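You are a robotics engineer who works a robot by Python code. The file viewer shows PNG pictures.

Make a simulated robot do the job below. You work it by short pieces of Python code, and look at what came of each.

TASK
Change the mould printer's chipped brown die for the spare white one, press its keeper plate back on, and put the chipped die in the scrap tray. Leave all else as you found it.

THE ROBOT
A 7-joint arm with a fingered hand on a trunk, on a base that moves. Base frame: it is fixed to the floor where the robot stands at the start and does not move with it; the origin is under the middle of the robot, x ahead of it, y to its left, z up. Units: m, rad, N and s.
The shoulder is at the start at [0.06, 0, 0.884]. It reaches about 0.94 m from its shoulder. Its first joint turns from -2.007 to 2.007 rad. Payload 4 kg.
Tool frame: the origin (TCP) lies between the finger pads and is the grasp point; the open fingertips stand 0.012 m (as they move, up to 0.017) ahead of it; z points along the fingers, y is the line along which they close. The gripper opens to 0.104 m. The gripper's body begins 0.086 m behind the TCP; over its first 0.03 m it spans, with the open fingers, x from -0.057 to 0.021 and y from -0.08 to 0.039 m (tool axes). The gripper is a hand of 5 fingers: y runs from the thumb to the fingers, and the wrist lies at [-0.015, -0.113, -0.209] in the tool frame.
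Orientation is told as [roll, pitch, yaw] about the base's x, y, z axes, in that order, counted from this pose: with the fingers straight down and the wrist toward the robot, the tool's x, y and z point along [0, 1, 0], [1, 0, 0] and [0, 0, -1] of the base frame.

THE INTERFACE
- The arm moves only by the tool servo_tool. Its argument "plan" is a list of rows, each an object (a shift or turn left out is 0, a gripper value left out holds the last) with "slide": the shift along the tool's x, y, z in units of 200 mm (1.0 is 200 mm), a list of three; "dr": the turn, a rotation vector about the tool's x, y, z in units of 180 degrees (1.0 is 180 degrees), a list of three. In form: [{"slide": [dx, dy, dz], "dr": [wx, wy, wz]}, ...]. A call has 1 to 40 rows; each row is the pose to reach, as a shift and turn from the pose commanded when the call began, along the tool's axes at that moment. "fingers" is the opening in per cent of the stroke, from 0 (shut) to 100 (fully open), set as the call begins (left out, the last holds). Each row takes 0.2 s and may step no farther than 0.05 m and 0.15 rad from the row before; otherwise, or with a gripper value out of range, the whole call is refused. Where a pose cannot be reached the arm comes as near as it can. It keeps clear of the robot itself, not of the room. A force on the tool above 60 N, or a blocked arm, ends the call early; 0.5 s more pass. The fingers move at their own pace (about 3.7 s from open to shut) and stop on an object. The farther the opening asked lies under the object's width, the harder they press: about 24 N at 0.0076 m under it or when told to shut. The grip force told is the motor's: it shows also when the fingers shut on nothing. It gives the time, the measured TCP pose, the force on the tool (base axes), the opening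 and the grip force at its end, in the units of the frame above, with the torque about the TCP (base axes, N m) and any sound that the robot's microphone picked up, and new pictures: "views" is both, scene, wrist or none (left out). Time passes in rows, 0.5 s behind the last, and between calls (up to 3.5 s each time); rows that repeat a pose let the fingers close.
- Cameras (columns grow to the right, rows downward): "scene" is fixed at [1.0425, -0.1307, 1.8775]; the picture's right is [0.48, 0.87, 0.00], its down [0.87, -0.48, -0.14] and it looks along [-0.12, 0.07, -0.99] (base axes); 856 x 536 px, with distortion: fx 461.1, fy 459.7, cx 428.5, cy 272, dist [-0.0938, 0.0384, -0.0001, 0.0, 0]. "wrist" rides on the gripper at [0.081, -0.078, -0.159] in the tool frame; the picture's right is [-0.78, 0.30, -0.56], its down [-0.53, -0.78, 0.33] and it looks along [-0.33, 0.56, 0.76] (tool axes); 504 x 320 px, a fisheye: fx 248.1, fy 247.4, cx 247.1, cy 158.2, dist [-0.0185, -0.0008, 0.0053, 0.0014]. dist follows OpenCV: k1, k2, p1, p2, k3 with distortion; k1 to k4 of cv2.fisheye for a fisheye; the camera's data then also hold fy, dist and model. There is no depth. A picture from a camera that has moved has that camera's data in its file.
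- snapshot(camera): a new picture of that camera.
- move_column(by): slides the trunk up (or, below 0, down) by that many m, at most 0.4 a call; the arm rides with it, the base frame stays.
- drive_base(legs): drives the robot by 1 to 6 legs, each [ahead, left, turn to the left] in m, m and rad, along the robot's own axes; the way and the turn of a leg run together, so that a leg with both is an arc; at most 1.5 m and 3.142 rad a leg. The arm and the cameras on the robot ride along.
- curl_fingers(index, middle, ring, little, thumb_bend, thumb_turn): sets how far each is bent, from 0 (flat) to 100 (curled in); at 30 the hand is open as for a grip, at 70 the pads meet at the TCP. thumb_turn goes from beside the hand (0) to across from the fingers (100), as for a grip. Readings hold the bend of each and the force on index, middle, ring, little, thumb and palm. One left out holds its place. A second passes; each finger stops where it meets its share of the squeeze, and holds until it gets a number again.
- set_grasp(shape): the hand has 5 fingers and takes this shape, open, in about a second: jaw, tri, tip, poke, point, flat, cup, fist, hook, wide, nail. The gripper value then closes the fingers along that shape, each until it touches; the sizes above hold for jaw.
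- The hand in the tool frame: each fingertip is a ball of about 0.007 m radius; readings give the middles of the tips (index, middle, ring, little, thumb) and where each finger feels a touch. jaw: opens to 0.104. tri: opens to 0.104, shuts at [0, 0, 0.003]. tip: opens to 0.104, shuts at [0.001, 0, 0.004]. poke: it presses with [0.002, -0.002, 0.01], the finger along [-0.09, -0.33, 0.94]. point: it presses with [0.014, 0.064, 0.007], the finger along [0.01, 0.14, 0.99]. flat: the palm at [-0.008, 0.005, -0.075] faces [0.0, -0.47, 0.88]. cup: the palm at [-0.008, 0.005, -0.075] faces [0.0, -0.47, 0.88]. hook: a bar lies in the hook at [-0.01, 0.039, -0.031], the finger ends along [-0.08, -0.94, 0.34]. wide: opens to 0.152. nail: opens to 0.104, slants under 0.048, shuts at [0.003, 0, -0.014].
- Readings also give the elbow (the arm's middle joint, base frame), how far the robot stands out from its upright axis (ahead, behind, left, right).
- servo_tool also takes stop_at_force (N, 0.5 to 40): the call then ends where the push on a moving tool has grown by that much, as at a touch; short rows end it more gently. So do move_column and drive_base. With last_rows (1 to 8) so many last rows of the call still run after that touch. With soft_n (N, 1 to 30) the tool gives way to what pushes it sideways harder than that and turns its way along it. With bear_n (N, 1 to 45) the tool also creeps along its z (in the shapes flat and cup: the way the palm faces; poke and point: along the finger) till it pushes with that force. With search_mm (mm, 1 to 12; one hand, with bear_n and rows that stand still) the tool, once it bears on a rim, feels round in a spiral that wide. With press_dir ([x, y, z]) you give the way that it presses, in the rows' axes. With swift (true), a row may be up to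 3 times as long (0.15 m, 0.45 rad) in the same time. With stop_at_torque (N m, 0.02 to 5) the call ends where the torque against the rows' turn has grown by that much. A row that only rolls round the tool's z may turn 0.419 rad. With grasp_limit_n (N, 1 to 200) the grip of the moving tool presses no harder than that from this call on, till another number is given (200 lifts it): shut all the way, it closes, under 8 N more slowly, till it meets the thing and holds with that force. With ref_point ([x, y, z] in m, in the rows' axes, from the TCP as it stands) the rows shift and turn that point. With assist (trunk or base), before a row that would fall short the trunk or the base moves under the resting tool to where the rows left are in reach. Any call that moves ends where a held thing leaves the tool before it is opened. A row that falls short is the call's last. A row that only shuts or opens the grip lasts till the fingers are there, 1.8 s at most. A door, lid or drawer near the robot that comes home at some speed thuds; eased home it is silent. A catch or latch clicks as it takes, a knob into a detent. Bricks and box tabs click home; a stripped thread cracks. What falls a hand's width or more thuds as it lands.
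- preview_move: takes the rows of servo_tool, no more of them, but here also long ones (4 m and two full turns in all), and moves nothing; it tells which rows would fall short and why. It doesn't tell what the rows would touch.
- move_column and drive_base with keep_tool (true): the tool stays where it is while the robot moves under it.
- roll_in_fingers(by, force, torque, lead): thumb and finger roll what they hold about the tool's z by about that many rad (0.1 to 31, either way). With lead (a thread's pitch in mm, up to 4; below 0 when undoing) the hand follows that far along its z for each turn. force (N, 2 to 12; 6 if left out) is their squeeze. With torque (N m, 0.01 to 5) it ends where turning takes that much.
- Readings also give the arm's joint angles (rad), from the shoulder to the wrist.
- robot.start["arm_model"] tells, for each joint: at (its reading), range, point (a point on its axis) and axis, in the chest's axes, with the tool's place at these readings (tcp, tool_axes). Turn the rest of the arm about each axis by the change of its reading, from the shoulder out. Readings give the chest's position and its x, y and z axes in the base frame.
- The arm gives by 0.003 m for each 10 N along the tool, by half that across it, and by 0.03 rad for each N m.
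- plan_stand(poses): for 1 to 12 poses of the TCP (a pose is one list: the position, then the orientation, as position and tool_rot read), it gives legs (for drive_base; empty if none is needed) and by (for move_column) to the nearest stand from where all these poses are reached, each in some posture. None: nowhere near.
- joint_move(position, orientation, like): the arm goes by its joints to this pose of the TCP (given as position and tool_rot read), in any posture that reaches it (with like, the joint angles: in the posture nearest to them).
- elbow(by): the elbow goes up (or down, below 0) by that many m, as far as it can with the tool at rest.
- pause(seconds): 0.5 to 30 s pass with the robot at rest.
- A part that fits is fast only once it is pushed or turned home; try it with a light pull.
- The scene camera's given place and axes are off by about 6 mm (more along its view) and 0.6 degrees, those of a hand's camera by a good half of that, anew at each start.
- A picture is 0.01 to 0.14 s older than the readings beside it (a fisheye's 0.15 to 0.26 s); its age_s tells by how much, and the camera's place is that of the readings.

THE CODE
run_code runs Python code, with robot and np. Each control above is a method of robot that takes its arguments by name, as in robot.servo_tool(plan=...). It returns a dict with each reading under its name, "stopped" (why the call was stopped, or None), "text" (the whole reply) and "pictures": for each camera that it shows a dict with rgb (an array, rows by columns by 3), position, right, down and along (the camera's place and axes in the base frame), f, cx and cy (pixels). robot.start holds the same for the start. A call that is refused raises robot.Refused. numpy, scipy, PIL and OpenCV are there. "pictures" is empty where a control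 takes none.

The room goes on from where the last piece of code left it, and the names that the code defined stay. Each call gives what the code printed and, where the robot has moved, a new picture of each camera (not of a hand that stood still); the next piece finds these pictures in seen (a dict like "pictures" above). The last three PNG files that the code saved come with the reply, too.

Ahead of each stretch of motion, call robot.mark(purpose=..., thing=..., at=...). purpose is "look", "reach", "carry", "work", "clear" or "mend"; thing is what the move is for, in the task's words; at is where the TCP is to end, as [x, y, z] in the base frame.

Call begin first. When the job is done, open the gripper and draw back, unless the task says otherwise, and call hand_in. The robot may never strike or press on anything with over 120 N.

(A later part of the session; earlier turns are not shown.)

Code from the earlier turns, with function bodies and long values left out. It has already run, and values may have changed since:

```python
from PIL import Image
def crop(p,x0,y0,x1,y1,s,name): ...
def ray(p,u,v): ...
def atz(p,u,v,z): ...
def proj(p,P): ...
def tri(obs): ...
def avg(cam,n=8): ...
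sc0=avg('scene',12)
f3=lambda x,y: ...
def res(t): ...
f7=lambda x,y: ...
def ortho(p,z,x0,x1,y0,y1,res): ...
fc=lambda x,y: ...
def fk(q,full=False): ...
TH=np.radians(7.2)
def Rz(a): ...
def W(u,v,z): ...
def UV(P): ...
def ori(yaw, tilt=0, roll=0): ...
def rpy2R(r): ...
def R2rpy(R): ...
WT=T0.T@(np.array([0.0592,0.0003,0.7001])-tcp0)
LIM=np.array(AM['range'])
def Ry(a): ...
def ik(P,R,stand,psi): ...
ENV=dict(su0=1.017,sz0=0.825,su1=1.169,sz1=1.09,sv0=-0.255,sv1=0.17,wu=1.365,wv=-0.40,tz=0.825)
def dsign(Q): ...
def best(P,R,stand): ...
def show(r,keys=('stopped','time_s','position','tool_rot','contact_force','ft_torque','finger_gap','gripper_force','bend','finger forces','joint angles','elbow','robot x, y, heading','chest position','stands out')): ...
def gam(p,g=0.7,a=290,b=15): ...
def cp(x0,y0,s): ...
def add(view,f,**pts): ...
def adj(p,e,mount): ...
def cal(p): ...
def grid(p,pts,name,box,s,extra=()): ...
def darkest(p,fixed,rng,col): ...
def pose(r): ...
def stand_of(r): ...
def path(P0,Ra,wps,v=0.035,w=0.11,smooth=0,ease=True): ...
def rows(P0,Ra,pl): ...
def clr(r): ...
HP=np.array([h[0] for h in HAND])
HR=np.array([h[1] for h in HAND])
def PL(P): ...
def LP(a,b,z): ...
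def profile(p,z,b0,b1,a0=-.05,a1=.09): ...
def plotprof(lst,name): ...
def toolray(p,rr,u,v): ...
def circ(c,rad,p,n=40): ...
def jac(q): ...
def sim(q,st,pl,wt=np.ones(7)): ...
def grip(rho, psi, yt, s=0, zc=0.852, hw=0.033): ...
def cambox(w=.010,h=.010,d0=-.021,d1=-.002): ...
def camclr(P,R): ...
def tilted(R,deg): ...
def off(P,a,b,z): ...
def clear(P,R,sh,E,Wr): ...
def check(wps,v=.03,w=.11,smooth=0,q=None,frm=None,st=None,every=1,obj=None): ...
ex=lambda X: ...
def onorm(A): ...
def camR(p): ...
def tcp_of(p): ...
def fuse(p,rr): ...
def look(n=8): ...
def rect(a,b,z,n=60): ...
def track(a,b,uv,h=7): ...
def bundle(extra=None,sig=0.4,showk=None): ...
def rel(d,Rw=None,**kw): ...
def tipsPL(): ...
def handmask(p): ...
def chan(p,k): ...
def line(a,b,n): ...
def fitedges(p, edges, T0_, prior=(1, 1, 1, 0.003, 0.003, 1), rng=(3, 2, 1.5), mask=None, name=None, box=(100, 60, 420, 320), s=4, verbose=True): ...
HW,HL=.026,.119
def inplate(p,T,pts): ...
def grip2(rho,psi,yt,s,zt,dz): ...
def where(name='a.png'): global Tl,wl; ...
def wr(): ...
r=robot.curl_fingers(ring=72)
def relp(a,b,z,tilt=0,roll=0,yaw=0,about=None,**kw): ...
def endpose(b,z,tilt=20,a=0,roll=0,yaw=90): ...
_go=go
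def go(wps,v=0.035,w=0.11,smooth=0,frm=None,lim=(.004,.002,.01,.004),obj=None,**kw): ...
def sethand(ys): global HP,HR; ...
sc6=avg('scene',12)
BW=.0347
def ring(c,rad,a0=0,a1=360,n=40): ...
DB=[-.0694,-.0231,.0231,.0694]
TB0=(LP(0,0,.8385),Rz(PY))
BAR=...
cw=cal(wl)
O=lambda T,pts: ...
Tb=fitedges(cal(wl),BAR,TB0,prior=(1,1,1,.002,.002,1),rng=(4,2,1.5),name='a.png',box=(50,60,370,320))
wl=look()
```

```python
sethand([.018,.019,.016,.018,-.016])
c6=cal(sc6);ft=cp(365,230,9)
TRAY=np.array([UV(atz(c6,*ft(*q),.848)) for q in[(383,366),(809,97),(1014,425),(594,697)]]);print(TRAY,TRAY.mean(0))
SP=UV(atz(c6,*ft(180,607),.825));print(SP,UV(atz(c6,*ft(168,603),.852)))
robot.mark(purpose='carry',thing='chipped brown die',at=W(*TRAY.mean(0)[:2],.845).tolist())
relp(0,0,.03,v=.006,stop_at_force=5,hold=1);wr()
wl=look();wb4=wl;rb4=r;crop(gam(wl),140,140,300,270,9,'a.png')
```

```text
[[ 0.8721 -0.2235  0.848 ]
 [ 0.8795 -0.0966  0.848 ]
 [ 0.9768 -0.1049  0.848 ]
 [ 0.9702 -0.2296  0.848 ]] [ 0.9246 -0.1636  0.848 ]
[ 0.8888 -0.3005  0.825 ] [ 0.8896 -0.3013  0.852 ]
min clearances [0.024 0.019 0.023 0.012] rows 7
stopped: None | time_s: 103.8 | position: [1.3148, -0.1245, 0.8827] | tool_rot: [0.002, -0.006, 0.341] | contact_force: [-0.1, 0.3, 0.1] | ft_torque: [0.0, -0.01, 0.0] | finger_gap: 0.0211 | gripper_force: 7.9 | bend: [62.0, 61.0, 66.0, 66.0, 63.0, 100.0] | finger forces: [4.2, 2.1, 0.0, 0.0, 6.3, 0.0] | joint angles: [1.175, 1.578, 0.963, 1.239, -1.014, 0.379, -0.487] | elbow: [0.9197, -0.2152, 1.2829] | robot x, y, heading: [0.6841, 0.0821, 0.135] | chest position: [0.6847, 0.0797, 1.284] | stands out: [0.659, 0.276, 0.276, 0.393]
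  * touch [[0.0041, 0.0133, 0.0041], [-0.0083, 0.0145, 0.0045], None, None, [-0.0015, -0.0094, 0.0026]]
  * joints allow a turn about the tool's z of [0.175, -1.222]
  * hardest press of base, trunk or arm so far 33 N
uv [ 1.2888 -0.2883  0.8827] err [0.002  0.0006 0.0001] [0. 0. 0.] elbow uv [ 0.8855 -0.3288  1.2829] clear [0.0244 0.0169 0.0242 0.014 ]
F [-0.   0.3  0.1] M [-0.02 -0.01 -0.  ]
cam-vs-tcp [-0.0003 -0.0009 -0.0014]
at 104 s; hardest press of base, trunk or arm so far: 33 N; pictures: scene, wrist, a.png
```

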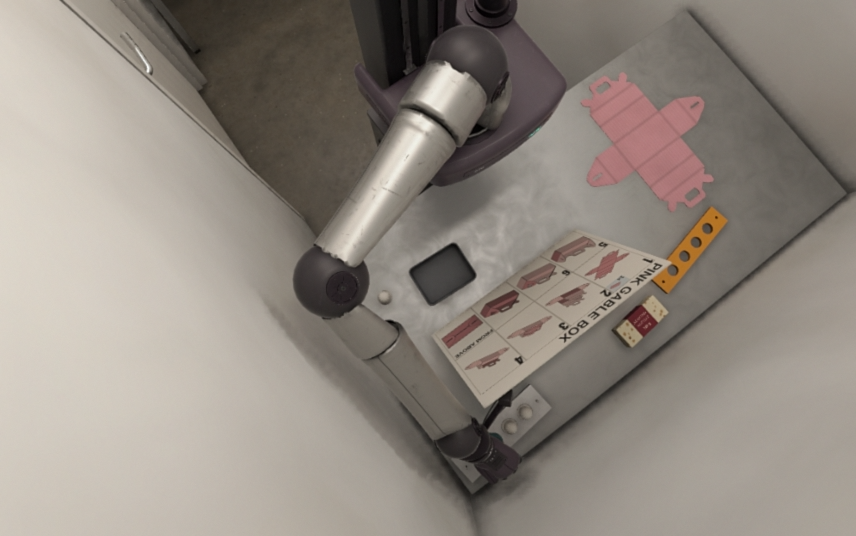

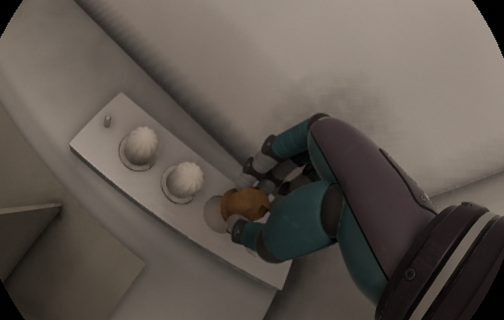

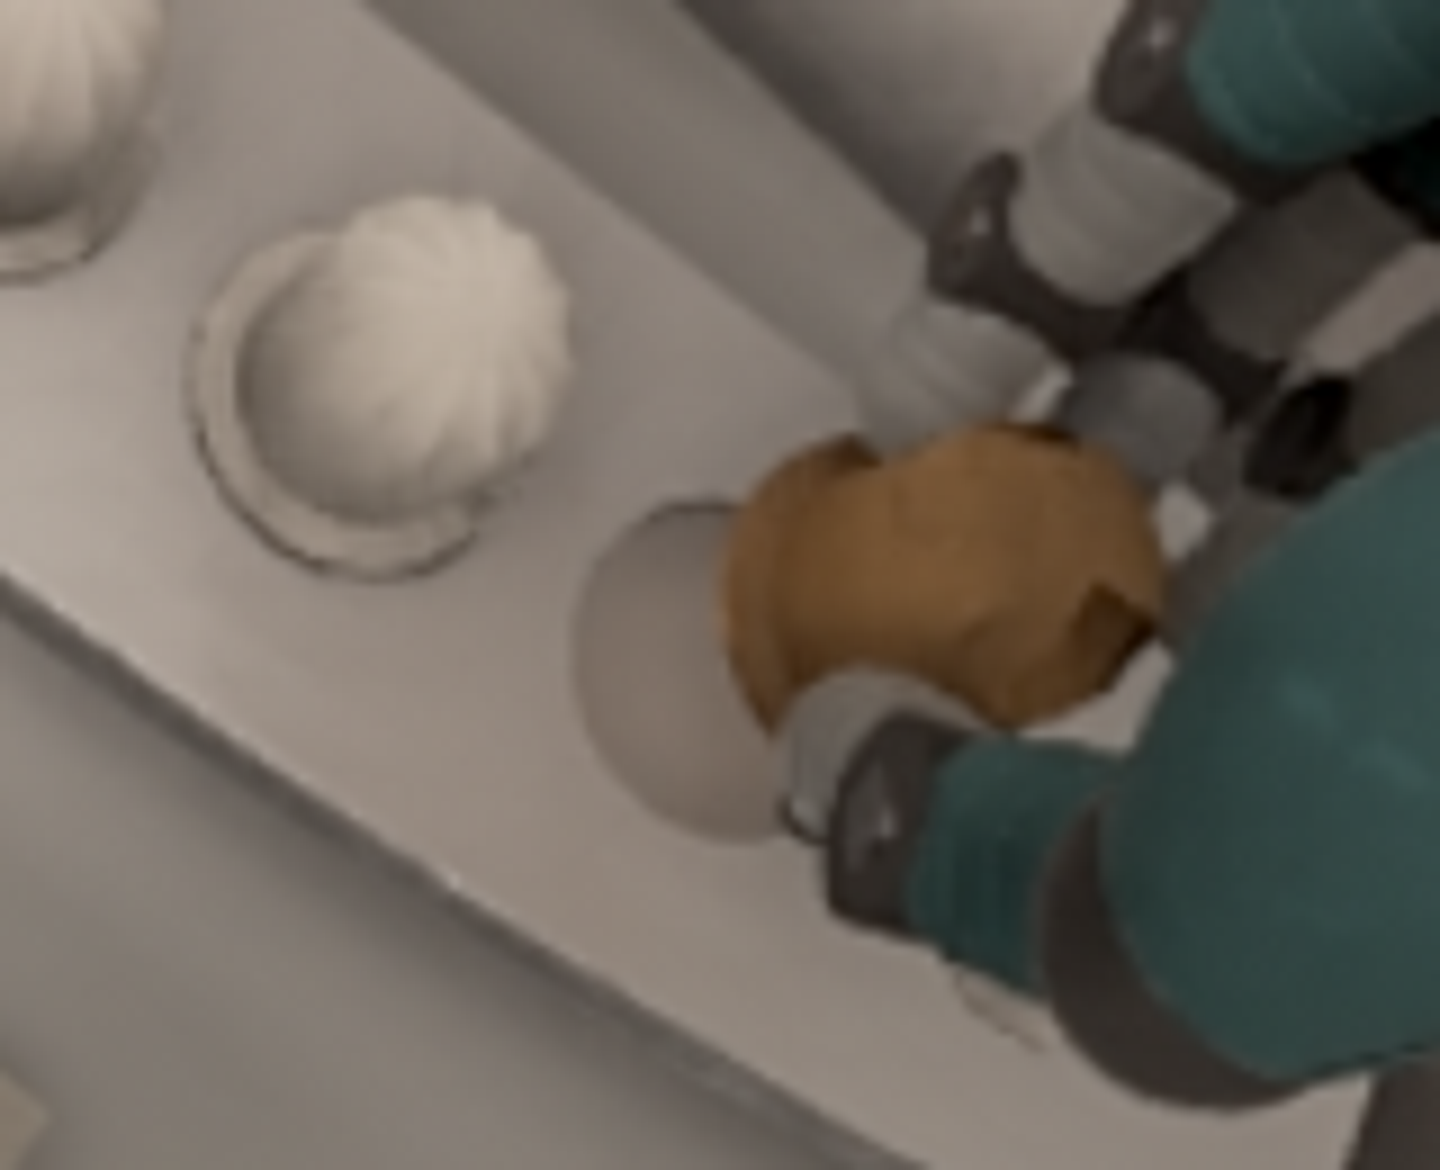

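```python
for q in[(359,70),(432,166),(447,170),(563,78),(520,25)]: print(UV(atz(c6,*q,1.184)))
print([UV(atz(c6,440,185,z)) for z in(1.08,1.1,1.12)])
def dshelf(Q):
    lo=np.array([.55,-.145,1.07]);hi=np.array([.875,.13,1.185]);return np.linalg.norm(np.maximum(0,np.maximum(lo-Q,Q-hi)),axis=1)
_clear=clear
def clear(P,R,sh,E,Wr):
    t=np.linspace(0,1,30)[:,None];Q=UV(np.vstack([P+HP@R.T,E+(Wr-E)*t]));rr=np.r_[HR,np.linspace(.045,.037,30)]
    c=_clear(P,R,sh,E,Wr);br=UV(P+line([.015,-.055,-.13],[.08,-.083,-.168],8)@R.T);c[3]=min(c[3],dsign(br).min()-.008)
    return np.r_[c,(dshelf(Q)-rr).min()]
go.__defaults__=(0.035,0.11,0,None,(.004,.002,.01,.004,.005),None)
P,R=pose(r);td=np.degrees(TH)
RTr=ori(td+22);PTr=W(.92,-.165,.845)
wp=[(off(P,0,0,.025),tilted(R,5)),(W(1.282,-.293,.97),ori(td+6,7)),(W(1.23,-.308,1.01),ori(td,3)),(W(1.08,-.31,1.0),ori(td)),(W(.98,-.27,.945),ori(td+6)),(W(.925,-.18,.893),RTr),(PTr+[0,0,.03],RTr)]
q_,e_=check(wp,v=.03,w=.06,smooth=1.2)
_=_go(wp,v=.03,w=.06,smooth=1.2,pre=True)
```

```text
[ 0.6028 -0.1065  1.184 ]
[ 0.8085 -0.1081  1.184 ]
[ 0.8277 -0.093   1.184 ]
[0.8108 0.1559 1.184 ]
[0.6926 0.159  1.184 ]
[array([ 0.8143, -0.0945,  1.08  ]), array([ 0.8195, -0.0987,  1.1   ]), array([ 0.8246, -0.1029,  1.12  ])]
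0 [ 1.289 -0.288  0.891] E [ 0.89  -0.327  1.289] clr [0.026 0.016 0.026 0.012 0.161] [ 1.16  1.56  0.96  1.23 -1.    0.42 -0.47]  
1 [ 1.288 -0.289  0.912] E [ 0.896 -0.323  1.312] clr [0.032 0.016 0.03  0.007 0.17 ] [ 1.14  1.49  0.95  1.24 -0.99  0.46 -0.41]  
2 [ 1.285 -0.291  0.937] E [ 0.898 -0.318  1.338] clr [0.039 0.017 0.035 0.025 0.181] [ 1.13  1.42  0.93  1.27 -0.98  0.49 -0.33]  
3 [ 1.277 -0.294  0.962] E [ 0.891 -0.315  1.366] clr [0.044 0.025 0.038 0.039 0.193] [ 1.14  1.33  0.91  1.33 -0.98  0.48 -0.24]  
4 [ 1.262 -0.299  0.984] E [ 0.876 -0.314  1.392] clr [0.045 0.041 0.039 0.046 0.202] [ 1.18  1.26  0.89  1.42 -0.97  0.45 -0.17]  
5 [ 1.24  -0.304  0.999] E [ 0.854 -0.314  1.414] clr [0.037 0.064 0.039 0.044 0.205] [ 1.25  1.19  0.88  1.51 -0.98  0.39 -0.12]  
6 [ 1.214 -0.307  1.006] E [ 0.831 -0.313  1.43 ] clr [0.025 0.091 0.04  0.047 0.202] [ 1.31  1.14  0.87  1.61 -0.98  0.33 -0.1 ]  
7 [ 1.187 -0.309  1.007] E [ 0.809 -0.314  1.44 ] clr [0.026 0.119 0.038 0.058 0.194] [ 1.38  1.11  0.87  1.69 -1.    0.28 -0.1 ]  
8 [ 1.158 -0.309  1.005] E [ 0.786 -0.314  1.447] clr [0.023 0.148 0.038 0.077 0.184] [ 1.46  1.09  0.86  1.77 -1.01  0.24 -0.12]  
9 [ 1.129 -0.309  1.003] E [ 0.761 -0.314  1.451] clr [0.023 0.178 0.038 0.101 0.171] [ 1.54  1.08  0.87  1.84 -1.03  0.2  -0.15]  
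10 [ 1.1   -0.309  1.   ] E [ 0.735 -0.313  1.452] clr [0.026 0.206 0.038 0.124 0.144] [ 1.62  1.07  0.88  1.91 -1.04  0.17 -0.19]  
11 [ 1.073 -0.305  0.994] E [ 0.712 -0.313  1.449] clr [0.029 0.233 0.04  0.143 0.118] [ 1.7   1.08  0.87  1.97 -1.07  0.15 -0.23]  
12 [ 1.048 -0.297  0.983] E [ 0.693 -0.313  1.444] clr [0.035 0.258 0.04  0.158 0.093] [ 1.76  1.1   0.86  2.02 -1.1   0.12 -0.27]  
13 [ 1.024 -0.288  0.969] E [ 0.676 -0.313  1.437] clr [0.043 0.282 0.04  0.172 0.069] [ 1.81  1.12  0.83  2.06 -1.14  0.1  -0.32]  
14 [ 1.001 -0.278  0.956] E [ 0.659 -0.312  1.429] clr [0.05  0.305 0.041 0.185 0.047] [ 1.86  1.14  0.81  2.1  -1.18  0.08 -0.37]  
15 [ 0.982 -0.265  0.944] E [ 0.644 -0.312  1.419] clr [0.057 0.324 0.041 0.196 0.029] [ 1.91  1.17  0.78  2.13 -1.22  0.07 -0.42]  
16 [ 0.967 -0.249  0.933] E [ 0.635 -0.312  1.411] clr [0.063 0.339 0.041 0.203 0.016] [ 1.93  1.2   0.75  2.16 -1.26  0.06 -0.46]  
17 [ 0.956 -0.23   0.922] E [ 0.634 -0.314  1.404] clr [0.067 0.35  0.039 0.208 0.003] [ 1.93  1.22  0.71  2.19 -1.3   0.03 -0.5 ]  
18 [ 0.944 -0.211  0.911] E [ 0.637 -0.317  1.4  ] clr [ 0.072  0.361  0.036  0.212 -0.009] [ 1.92  1.23  0.65  2.21 -1.34  0.   -0.54]  
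19 [ 0.933 -0.193  0.899] E [ 0.656 -0.323  1.401] clr [ 0.075  0.372  0.03   0.215 -0.016] [ 1.86  1.23  0.56  2.23 -1.35 -0.08 -0.58]  
20 [ 0.923 -0.174  0.886] E [ 0.685 -0.33   1.4  ] clr [ 0.077  0.381  0.023  0.217 -0.003] [ 1.77  1.23  0.44  2.25 -1.3  -0.19 -0.67]  
21 [ 0.92  -0.165  0.875] E [ 0.706 -0.336  1.395] clr [0.075 0.384 0.017 0.214 0.008] [ 1.71  1.25  0.37  2.25 -1.21 -0.27 -0.75]  
22 every row is in reach
fingertips at the last pose, as now bent (base frame): [[0.945, -0.035, 0.873], [0.954, -0.049, 0.873], [0.957, -0.067, 0.877], [0.966, -0.078, 0.89], [0.918, -0.056, 0.875]]
at 104 s; hardest press of base, trunk or arm so far: 33 N; pictures: scene, wrist
```

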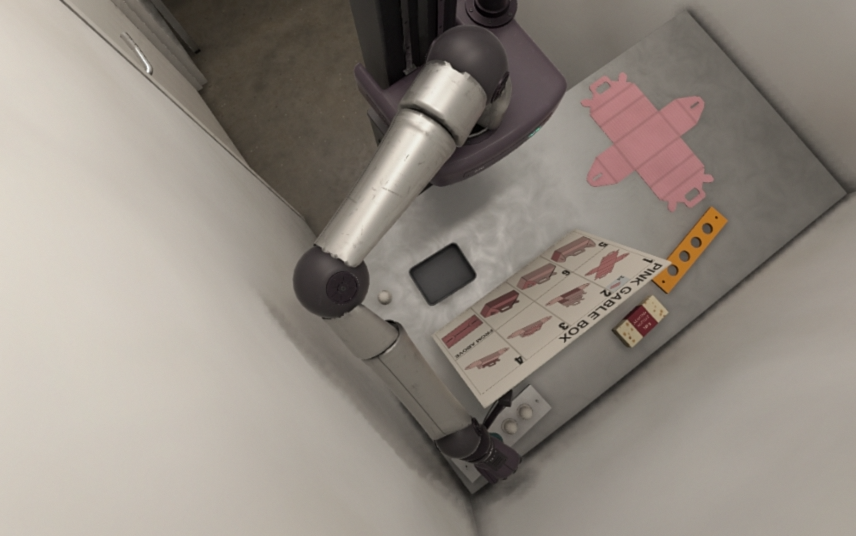

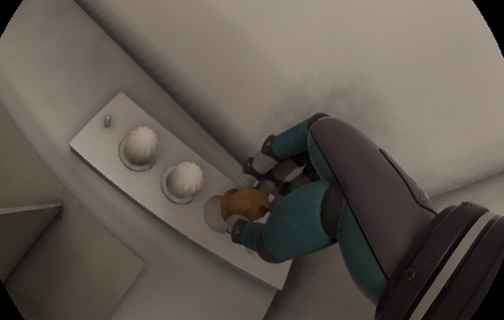

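```python
def dshelf(Q):
    lo=np.array([.55,-.118,1.07]);hi=np.array([.842,.165,1.185]);return np.linalg.norm(np.maximum(0,np.maximum(lo-Q,Q-hi)),axis=1)
def summ(legs,q=None,frm=None):
    q=r['joint angles'] if q is None else q;frm=frm or pose(r);st=stand_of(r);sh=np.array([st[0],st[1],st[3]])+Rz(st[2])@[.0596,0,0]
    for wps in legs:
        pl=path(*frm,wps,.03,.08,1.2);o=sim(q,st,pl)
        C=np.array([clear(P,R,sh,E,P+R@WT) for (P,R),(q_,E,e) in zip(pl,o)]);Q=np.array([x[0] for x in o])
        print('  n',len(pl),'min',C.min(0).round(3),'E',UV(o[-1][1]).round(2),'q',o[-1][0].round(2),'q1max %.2f |q6|min %.2f err %.3f'%(Q[:,0].max(),abs(Q[:,5]).min(),max(x[2] for x in o)))
        q=o[-1][0];frm=pl[-1]
PSp=W(.889,-.299,.842)
up=[(off(P,0,0,.022),tilted(R,6)),(W(1.282,-.293,.97),ori(td+6,7))]
back=lambda Rs:[(PSp+[0,0,.06],Rs),(W(1.0,-.305,.97),ori(td,3)),(W(1.1,-.308,1.0),ori(td,5)),(W(1.23,-.306,1.01),ori(td+2,6)),up[1],up[0],(P,R),(P-[0,0,.03],R)]
for name,mid,yt,tt,ys_ in[
 ('strip22',[(W(1.23,-.308,1.01),ori(td,3)),(W(1.08,-.31,1.0),ori(td)),(W(.98,-.27,.945),ori(td+6))],22,0,0),
 ('strip tilt',[(W(1.23,-.308,1.01),ori(td,10)),(W(1.08,-.31,1.0),ori(td,12)),(W(.98,-.27,.945),ori(td+6,12))],10,10,0),
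 ('strip60',[(W(1.23,-.308,1.01),ori(td,8)),(W(1.08,-.31,1.0),ori(td,8)),(W(.99,-.24,.96),ori(td+25,8))],60,0,0),
 ('early left',[(W(1.23,-.308,1.04),ori(td,8)),(W(1.08,-.305,1.06),ori(td,8)),(W(1.03,-.16,1.04),ori(td+20,8))],40,0,0),
 ('early left b',[(W(1.23,-.308,1.04),ori(td,8)),(W(1.08,-.305,1.06),ori(td,8)),(W(1.03,-.16,1.04),ori(td,10))],0,8,-15),
 ('over',[(W(1.25,-.22,1.13),ori(td,8)),(W(1.1,-.15,1.14),ori(td,8)),(W(.98,-.15,1.0),ori(td,8))],0,5,-15),
 ('over40',[(W(1.25,-.22,1.13),ori(td+10,8)),(W(1.1,-.13,1.14),ori(td+25,8)),(W(.98,-.14,1.0),ori(td+35,8))],40,0,0),
 ]:
    Rt=ori(td+yt,tt);Rs=ori(td+ys_);print(name)
    summ([up+mid+[(PTr+[0,0,.05],Rt),(PTr,Rt)],[(PTr+[0,0,.05],Rt),(PSp+[0,0,.055],Rs),(PSp,Rs)],back(Rs)])
```

```text
strip22
  n 22 min [ 0.022  0.015  0.008  0.009 -0.003] E [ 0.72 -0.35  1.37] q [ 1.66  1.33  0.31  2.18 -1.19 -0.32 -0.79] q1max 1.91 |q6|min 0.00 err 0.000
  n 10 min [ 0.066  0.384  0.012  0.206 -0.002] E [ 0.63 -0.32  1.37] q [ 1.94  1.33  0.43  1.97 -1.67 -0.21 -0.13] q1max 1.94 |q6|min 0.11 err 0.000
  n 22 min [0.019 0.015 0.032 0.01  0.079] E [ 0.99 -0.25  1.35] q [ 0.78  1.39  0.23  1.18 -2.13 -0.37  1.23] q1max 1.93 |q6|min 0.21 err 0.000
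strip tilt
  n 22 min [ 0.022  0.015  0.027  0.009 -0.004] E [ 0.9 -0.3  1.4] q [ 1.11  1.23  0.02  2.25 -0.77 -0.64 -0.58] q1max 1.62 |q6|min 0.00 err 0.000
  n 10 min [ 0.057  0.38   0.016  0.19  -0.016] E [ 0.75 -0.34  1.4 ] q [ 1.56  1.23  0.07  1.97 -1.44 -0.59 -0.12] q1max 1.56 |q6|min 0.52 err 0.000
  n 22 min [0.017 0.015 0.022 0.01  0.079] E [ 1.   -0.24  1.35] q [ 0.75  1.38  0.17  1.18 -2.03 -0.4   1.18] q1max 1.56 |q6|min 0.36 err 0.000
strip60
  n 27 min [0.022 0.015 0.019 0.009 0.055] E [ 0.63 -0.33  1.29] q [ 1.93  1.55  0.73  2.02 -1.03  0.55 -1.57] q1max 1.95 |q6|min 0.31 err 0.020
  n 18 min [0.059 0.378 0.02  0.192 0.061] E [ 0.62 -0.33  1.33] q [ 1.95  1.43  0.59  1.98  0.33  0.03 -2.27] q1max 1.95 |q6|min 0.03 err 0.180
  n 22 min [0.021 0.015 0.027 0.01  0.079] E [ 0.97 -0.27  1.34] q [ 0.87  1.42  0.37  1.18  0.72  0.3  -1.74] q1max 1.95 |q6|min 0.04 err 0.177
early left
  n 26 min [0.024 0.015 0.022 0.009 0.002] E [ 0.62 -0.33  1.31] q [ 1.95  1.49  0.63  2.1  -1.09  0.25 -1.29] q1max 1.95 |q6|min 0.20 err 0.038
  n 14 min [0.063 0.379 0.024 0.202 0.024] E [ 0.62 -0.33  1.33] q [ 1.95  1.43  0.6   1.98  0.    0.03 -1.95] q1max 1.95 |q6|min 0.03 err 0.195
  n 22 min [0.021 0.015 0.027 0.01  0.079] E [ 0.96 -0.28  1.33] q [ 0.92  1.44  0.47  1.18  0.45  0.27 -1.56] q1max 1.95 |q6|min 0.04 err 0.190
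early left b
  n 26 min [0.024 0.015 0.027 0.009 0.004] E [ 0.93 -0.29  1.39] q [ 1.    1.27 -0.08  2.28 -0.7  -0.84 -0.42] q1max 1.67 |q6|min 0.00 err 0.000
  n 10 min [ 0.06   0.382  0.024  0.191 -0.011] E [ 0.83 -0.33  1.39] q [ 1.34  1.25 -0.12  2.05 -1.03 -0.82 -0.12] q1max 1.34 |q6|min 0.77 err 0.000
  n 22 min [0.015 0.015 0.029 0.01  0.061] E [ 1.01 -0.23  1.35] q [ 0.7   1.38  0.08  1.18 -1.91 -0.44  1.13] q1max 1.34 |q6|min 0.44 err 0.000
over
  n 28 min [ 0.026  0.015  0.027  0.01  -0.005] E [ 0.91 -0.3   1.38] q [ 1.08  1.29 -0.06  2.28 -0.74 -0.88 -0.47] q1max 1.56 |q6|min 0.02 err 0.000
  n 10 min [ 0.062  0.384  0.022  0.197 -0.017] E [ 0.82 -0.33  1.4 ] q [ 1.37  1.25 -0.1   2.05 -1.04 -0.8  -0.14] q1max 1.37 |q6|min 0.77 err 0.000
  n 22 min [0.016 0.015 0.028 0.01  0.061] E [ 1.01 -0.23  1.35] q [ 0.71  1.38  0.1   1.18 -1.94 -0.43  1.14] q1max 1.37 |q6|min 0.43 err 0.000
over40
  n 29 min [ 0.026  0.015  0.022  0.009 -0.006] E [ 0.62 -0.33  1.31] q [ 1.95  1.5   0.63  2.1  -1.09  0.25 -1.28] q1max 1.95 |q6|min 0.25 err 0.037
  n 14 min [0.063 0.379 0.024 0.202 0.024] E [ 0.62 -0.33  1.33] q [ 1.95  1.43  0.6   1.98  0.    0.03 -1.95] q1max 1.95 |q6|min 0.03 err 0.195
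  n 22 min [0.021 0.015 0.027 0.01  0.079] E [ 0.96 -0.28  1.33] q [ 0.92  1.44  0.47  1.18  0.45  0.27 -1.56] q1max 1.95 |q6|min 0.04 err 0.190
at 104 s; hardest press of base, trunk or arm so far: 33 N; pictures: none, as the robot has not moved
```

```python
import inspect
print(ENV, WT)
s7=avg('scene',8)
Image.fromarray(gam(s7)).resize((1712,1072),Image.BICUBIC).save('s7.png')
Image.fromarray(gam(sc0)).resize((1712,1072),Image.BICUBIC).save('s0.png')
w7=look()
Image.fromarray(gam(w7)).resize((1512,960),Image.BICUBIC).save('w7.png')
```

```text
{'su0': 1.018, 'sz0': 0.83, 'su1': 1.1725, 'sz1': 1.092, 'sv0': -0.264, 'sv1': 0.153, 'wu': 1.363, 'wv': -0.405, 'tz': 0.826} [-0.015  -0.1136 -0.2091]
cam-vs-tcp [-0.0003 -0.0009 -0.0014]
at 104 s; hardest press of base, trunk or arm so far: 33 N; pictures: s7.png, s0.png, w7.png
```

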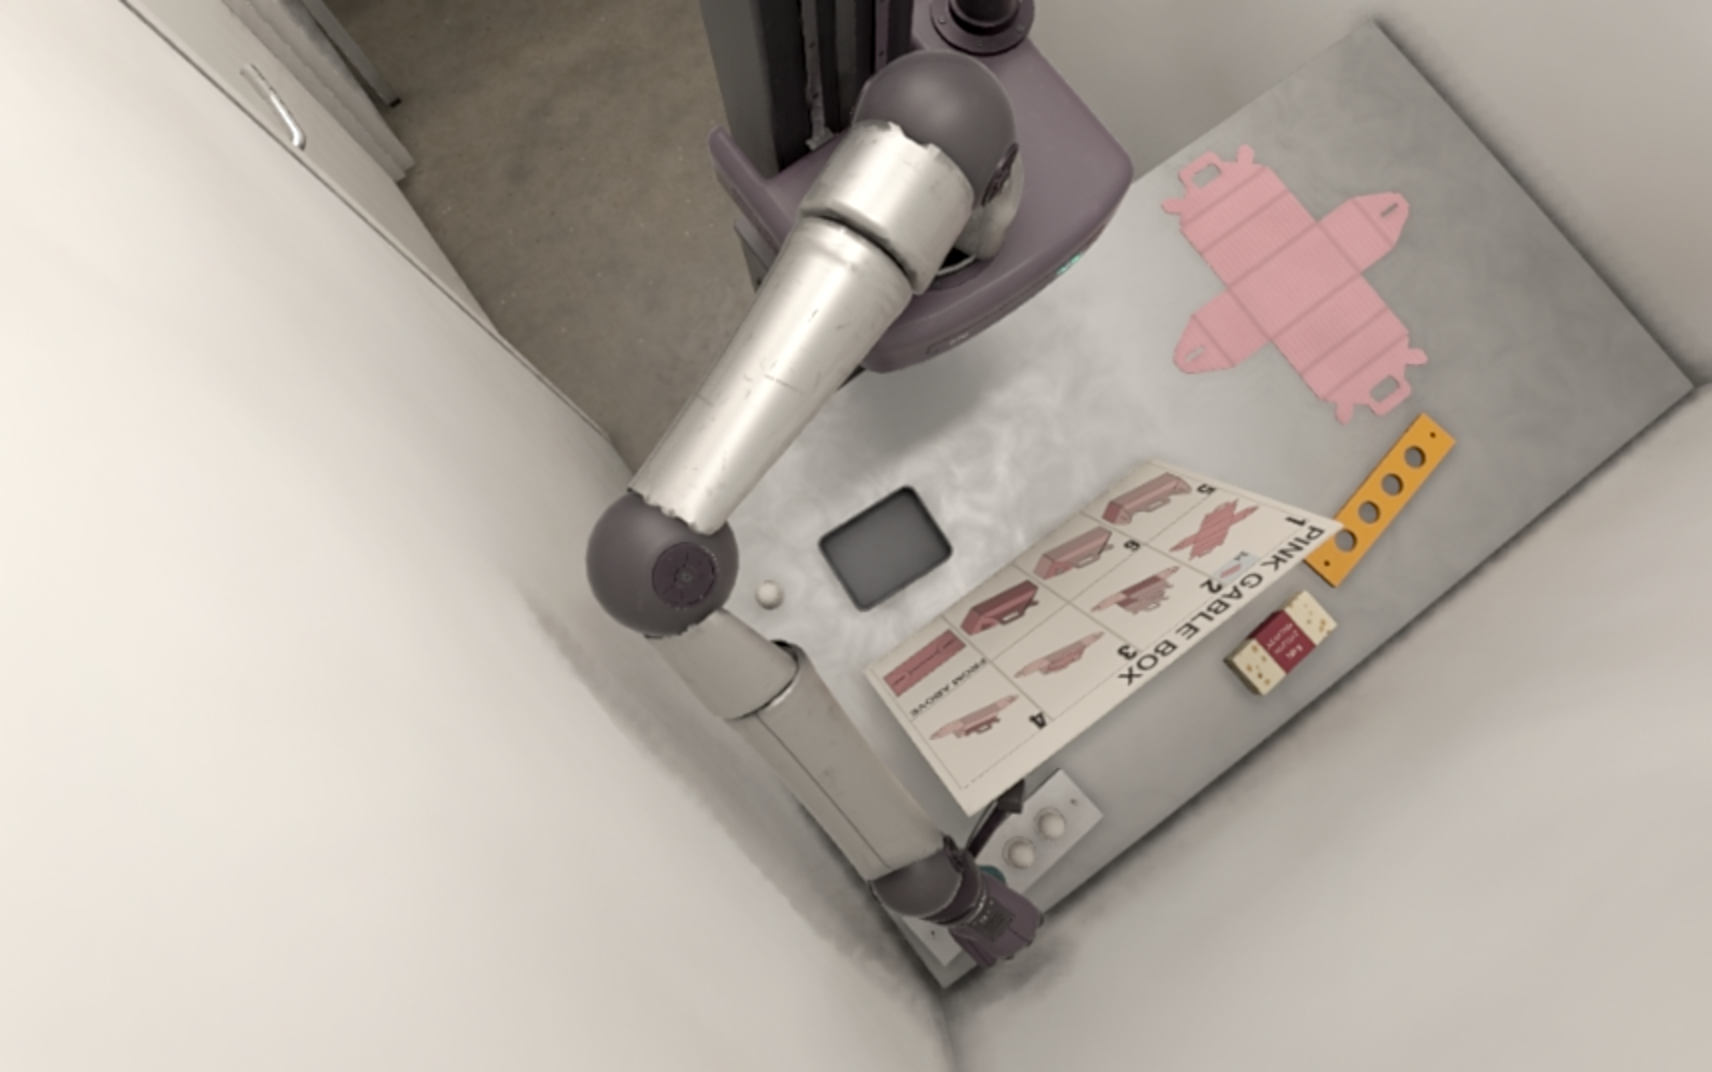

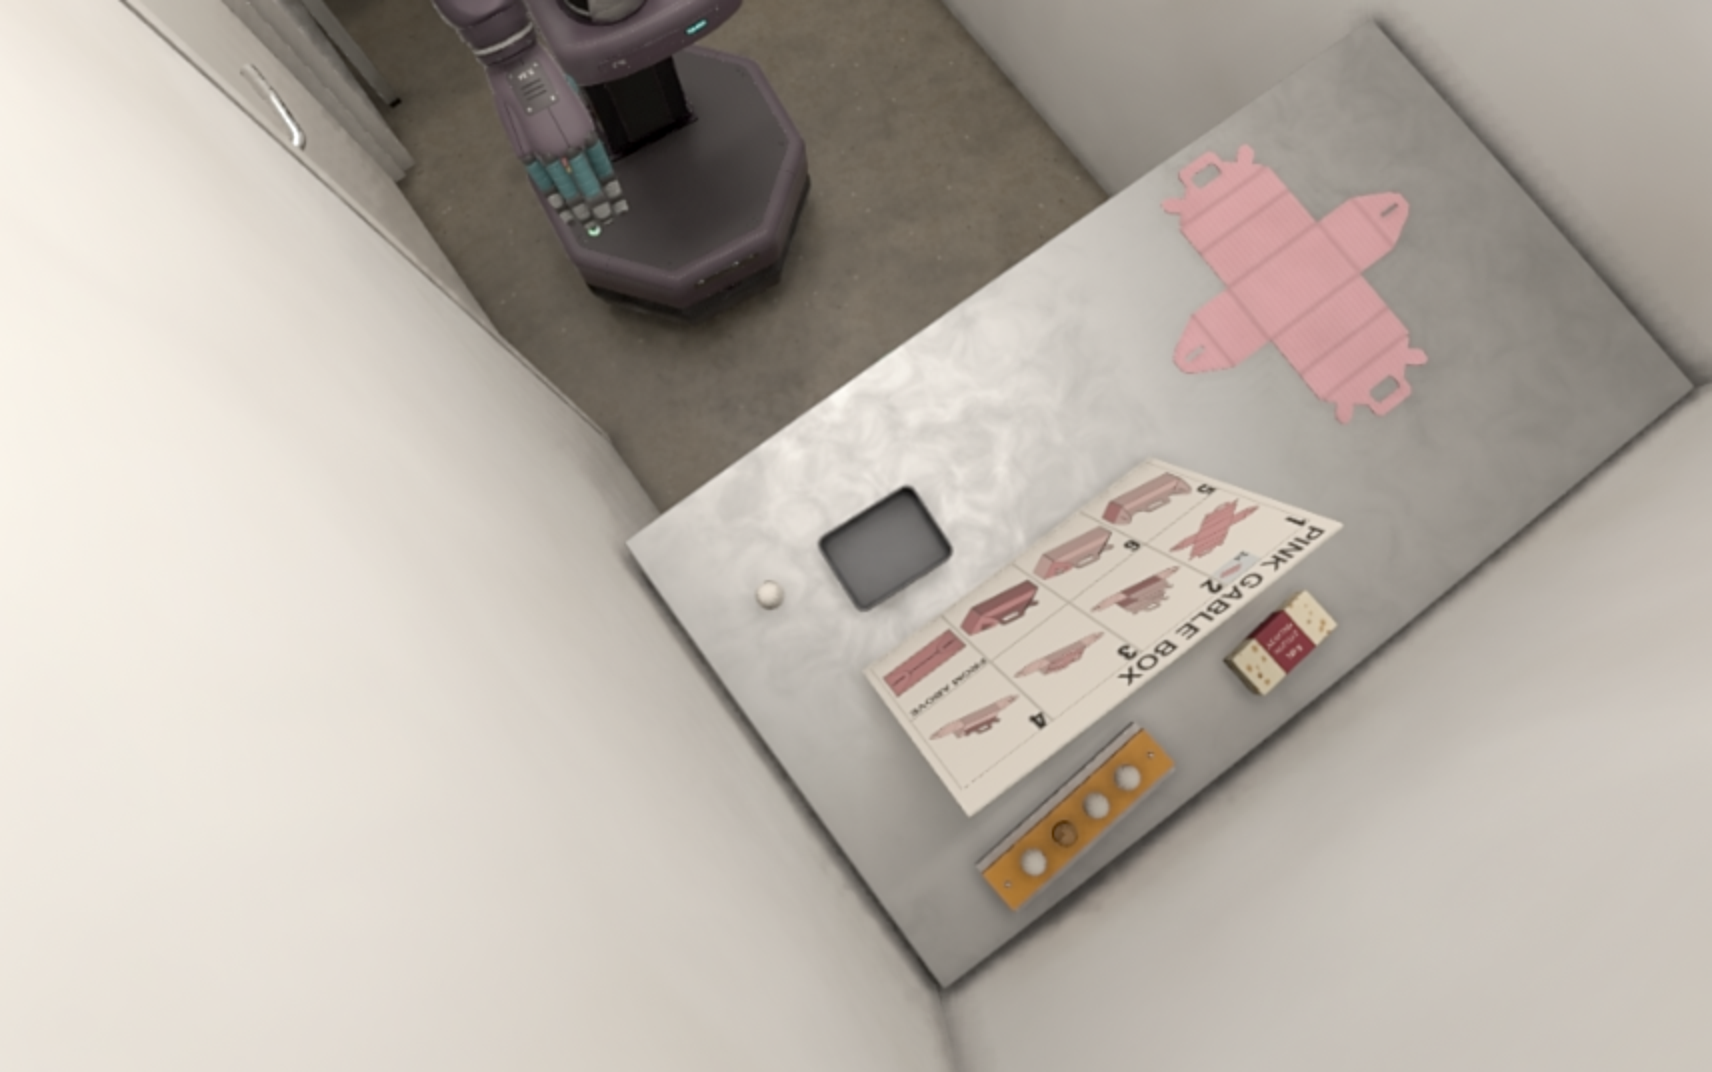

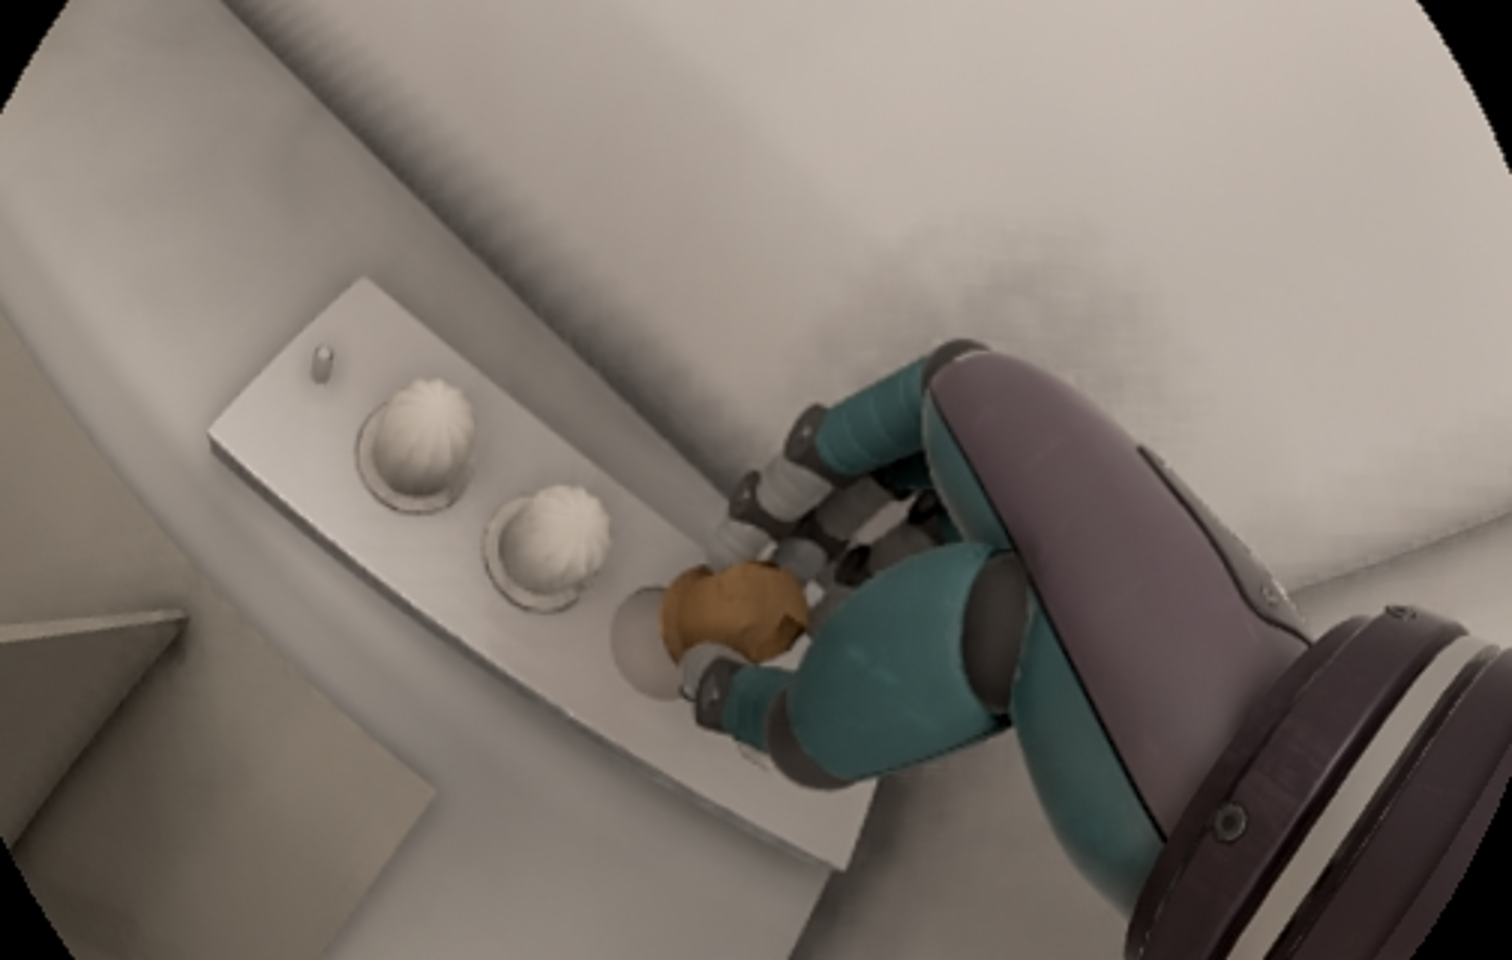

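```python
print(LIM.T)
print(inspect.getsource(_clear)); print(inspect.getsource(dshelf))
P,R=pose(r)
sethand([.018,.019,.012,.0145,-.016])
Rs=ori(td-15)
cands={
 'elb':(up+[(W(1.23,-.308,1.04),ori(td,8)),(W(1.08,-.305,1.06),ori(td,8)),(W(1.03,-.16,1.04),ori(td,10)),(PTr+[0.01,0,.06],ori(td,10)),(PTr+[0.01,0,0],ori(td,10))],ori(td,10)),
 'over':(up+[(W(1.25,-.28,1.09),ori(td,10)),(W(1.19,-.22,1.145),ori(td,14)),(W(1.1,-.17,1.12),ori(td,14)),(W(.98,-.165,.98),ori(td,12)),(PTr+[0.01,0,.06],ori(td,10)),(PTr+[0.01,0,0],ori(td,10))],ori(td,10)),
}
for k,(l1,Rt) in cands.items():
    print(k)
    l2=[(PTr+[0.01,0,.035],Rt),(W(.91,-.24,.885),ori(td-7,6)),(PSp+[0,0,.04],Rs),(PSp,Rs)]
    summ([l1,l2,back(Rs)])
    print()
check(cands['elb'][0],v=.03,w=.08,smooth=1.2)
check(cands['over'][0],v=.03,w=.08,smooth=1.2)
```

```text
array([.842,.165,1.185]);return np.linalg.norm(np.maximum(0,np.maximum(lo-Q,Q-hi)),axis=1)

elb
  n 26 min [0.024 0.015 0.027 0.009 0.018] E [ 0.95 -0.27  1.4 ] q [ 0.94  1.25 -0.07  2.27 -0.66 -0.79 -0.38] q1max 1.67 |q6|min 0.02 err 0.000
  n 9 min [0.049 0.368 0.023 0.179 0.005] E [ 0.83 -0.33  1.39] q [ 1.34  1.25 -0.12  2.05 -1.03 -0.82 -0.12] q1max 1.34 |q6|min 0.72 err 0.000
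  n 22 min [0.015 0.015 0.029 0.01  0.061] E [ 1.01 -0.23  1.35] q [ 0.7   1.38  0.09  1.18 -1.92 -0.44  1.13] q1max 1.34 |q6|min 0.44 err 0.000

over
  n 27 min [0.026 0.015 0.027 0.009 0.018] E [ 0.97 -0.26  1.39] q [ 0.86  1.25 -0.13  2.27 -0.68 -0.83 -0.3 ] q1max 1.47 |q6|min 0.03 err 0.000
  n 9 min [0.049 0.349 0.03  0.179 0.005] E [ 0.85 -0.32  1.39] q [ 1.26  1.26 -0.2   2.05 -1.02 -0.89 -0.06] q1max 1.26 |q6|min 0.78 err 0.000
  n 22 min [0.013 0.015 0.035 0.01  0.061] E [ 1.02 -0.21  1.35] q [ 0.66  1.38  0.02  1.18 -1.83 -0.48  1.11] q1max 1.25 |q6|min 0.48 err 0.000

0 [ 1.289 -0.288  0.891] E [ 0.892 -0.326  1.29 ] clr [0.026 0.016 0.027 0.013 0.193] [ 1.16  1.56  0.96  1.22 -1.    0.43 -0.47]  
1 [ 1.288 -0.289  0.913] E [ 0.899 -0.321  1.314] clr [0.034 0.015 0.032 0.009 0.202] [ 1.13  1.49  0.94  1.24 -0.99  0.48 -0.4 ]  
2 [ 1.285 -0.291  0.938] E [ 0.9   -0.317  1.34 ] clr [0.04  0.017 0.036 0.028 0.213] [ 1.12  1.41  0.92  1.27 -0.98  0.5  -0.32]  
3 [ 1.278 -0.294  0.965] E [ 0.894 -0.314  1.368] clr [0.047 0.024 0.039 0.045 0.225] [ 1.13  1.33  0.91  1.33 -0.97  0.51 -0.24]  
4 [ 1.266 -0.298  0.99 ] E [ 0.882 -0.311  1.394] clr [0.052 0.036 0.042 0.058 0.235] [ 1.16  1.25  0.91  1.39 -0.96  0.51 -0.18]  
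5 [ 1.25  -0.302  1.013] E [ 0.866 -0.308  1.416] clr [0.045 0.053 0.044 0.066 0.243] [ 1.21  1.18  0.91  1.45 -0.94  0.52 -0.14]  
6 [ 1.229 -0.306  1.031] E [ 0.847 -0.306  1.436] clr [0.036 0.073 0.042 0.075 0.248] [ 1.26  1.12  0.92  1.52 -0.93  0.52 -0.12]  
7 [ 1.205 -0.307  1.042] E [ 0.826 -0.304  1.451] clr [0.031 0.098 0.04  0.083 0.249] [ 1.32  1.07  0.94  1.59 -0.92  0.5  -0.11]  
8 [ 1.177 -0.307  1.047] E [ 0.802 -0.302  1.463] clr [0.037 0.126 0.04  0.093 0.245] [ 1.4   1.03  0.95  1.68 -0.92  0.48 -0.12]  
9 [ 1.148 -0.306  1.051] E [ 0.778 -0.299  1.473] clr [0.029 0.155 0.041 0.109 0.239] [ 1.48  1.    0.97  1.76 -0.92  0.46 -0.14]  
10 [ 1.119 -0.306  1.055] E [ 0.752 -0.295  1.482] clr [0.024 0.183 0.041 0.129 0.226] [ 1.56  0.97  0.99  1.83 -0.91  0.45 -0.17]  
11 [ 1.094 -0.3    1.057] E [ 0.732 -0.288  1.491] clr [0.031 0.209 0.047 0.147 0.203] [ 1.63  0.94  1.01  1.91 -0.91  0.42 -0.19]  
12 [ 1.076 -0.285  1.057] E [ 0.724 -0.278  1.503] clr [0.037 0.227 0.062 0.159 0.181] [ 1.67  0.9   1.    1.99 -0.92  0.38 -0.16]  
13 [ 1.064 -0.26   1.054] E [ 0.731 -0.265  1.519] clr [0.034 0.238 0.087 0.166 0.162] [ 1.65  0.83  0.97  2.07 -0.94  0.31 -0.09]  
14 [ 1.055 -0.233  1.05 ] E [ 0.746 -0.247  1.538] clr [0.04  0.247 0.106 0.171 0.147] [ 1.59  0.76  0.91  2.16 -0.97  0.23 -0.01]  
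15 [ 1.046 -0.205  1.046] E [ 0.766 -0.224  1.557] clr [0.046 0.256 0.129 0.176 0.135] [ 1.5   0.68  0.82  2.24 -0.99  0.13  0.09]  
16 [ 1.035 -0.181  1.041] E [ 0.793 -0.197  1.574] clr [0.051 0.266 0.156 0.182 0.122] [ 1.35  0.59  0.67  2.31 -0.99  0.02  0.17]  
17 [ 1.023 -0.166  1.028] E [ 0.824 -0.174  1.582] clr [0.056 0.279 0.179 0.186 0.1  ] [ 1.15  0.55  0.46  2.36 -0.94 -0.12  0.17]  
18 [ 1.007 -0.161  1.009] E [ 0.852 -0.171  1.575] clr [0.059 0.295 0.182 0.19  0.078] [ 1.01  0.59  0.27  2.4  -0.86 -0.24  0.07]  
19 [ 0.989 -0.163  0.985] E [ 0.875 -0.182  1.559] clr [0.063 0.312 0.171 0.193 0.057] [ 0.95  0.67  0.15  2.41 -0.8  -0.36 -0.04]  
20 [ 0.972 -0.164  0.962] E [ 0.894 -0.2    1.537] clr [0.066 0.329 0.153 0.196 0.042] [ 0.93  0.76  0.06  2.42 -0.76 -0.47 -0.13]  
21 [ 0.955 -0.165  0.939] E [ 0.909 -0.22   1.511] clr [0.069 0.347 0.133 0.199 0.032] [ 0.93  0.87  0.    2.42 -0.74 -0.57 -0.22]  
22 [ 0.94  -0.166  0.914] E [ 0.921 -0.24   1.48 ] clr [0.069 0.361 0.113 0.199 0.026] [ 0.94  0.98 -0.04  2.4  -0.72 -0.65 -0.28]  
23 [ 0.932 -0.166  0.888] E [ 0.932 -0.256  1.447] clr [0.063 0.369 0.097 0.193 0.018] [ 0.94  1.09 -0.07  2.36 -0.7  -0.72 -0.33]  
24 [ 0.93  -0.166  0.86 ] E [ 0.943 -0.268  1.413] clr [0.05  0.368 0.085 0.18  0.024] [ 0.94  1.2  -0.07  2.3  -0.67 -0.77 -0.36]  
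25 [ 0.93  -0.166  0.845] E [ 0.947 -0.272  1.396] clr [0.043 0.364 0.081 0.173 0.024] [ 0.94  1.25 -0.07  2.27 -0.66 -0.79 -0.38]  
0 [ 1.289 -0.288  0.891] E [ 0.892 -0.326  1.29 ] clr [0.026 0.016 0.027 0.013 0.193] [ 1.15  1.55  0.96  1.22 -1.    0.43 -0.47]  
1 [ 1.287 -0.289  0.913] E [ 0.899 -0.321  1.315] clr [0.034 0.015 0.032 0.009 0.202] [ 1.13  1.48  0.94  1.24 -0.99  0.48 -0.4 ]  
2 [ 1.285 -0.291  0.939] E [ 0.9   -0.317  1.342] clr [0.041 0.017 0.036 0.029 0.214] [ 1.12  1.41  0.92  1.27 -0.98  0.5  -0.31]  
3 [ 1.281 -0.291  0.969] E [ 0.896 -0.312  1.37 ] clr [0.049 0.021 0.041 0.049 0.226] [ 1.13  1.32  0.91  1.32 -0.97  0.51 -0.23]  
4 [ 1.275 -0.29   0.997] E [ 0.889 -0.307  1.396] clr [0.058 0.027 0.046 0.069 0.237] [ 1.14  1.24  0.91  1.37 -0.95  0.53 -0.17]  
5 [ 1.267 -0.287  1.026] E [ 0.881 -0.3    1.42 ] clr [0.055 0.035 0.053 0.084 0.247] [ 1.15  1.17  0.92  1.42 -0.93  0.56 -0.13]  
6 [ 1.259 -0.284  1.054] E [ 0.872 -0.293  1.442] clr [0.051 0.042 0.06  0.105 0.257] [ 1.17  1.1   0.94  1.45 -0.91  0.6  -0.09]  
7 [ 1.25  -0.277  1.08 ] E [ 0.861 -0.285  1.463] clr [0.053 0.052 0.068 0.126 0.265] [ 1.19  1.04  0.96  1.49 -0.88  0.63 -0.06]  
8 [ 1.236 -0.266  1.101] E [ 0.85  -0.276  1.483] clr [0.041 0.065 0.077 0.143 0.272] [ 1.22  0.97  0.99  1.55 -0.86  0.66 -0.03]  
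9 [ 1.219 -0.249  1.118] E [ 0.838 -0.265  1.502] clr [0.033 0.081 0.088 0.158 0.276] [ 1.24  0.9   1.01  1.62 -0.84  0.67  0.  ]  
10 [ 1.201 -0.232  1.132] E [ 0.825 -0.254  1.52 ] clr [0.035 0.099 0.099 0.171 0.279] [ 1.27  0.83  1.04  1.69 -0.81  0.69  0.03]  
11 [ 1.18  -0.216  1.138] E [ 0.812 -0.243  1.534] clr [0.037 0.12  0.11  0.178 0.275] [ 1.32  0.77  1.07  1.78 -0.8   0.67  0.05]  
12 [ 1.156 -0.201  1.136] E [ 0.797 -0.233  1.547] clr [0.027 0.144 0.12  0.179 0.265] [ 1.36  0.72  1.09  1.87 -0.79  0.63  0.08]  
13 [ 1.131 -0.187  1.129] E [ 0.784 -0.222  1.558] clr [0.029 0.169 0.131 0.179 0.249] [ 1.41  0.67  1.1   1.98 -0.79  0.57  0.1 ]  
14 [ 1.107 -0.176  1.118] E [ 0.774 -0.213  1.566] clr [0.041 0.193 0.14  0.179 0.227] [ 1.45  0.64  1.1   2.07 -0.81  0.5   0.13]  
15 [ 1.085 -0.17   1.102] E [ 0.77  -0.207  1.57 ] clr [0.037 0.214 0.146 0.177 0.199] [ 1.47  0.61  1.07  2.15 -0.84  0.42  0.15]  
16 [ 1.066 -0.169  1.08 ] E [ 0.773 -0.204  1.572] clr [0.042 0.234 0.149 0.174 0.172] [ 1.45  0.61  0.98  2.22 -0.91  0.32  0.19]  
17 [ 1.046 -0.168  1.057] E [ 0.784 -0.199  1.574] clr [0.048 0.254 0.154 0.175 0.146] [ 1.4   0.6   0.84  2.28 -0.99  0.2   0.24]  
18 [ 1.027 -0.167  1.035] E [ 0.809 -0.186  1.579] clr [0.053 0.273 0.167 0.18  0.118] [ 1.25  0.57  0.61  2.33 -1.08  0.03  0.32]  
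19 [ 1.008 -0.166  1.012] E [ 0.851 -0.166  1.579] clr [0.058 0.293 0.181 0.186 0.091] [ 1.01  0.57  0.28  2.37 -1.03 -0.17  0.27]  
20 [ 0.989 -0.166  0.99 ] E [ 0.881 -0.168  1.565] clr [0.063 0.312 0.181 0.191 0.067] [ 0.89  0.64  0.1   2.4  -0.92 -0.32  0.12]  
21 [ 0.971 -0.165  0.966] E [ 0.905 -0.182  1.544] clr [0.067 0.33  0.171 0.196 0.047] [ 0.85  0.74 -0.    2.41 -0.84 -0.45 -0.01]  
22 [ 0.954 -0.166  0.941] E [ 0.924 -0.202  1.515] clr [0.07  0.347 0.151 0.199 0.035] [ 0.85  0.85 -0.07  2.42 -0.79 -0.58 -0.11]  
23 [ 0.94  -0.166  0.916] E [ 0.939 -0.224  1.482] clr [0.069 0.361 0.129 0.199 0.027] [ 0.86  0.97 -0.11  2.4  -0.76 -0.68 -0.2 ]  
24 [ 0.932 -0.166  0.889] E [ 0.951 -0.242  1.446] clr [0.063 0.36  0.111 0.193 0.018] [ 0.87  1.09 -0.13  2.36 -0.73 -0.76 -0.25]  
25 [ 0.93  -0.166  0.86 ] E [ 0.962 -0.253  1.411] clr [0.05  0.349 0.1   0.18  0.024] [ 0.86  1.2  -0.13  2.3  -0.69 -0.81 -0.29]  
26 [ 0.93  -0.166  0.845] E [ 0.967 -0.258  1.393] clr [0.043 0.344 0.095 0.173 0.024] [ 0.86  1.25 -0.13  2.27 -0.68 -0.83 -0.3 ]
at 104 s; hardest press of base, trunk or arm so far: 33 N; pictures: none, as the robot has not moved
```

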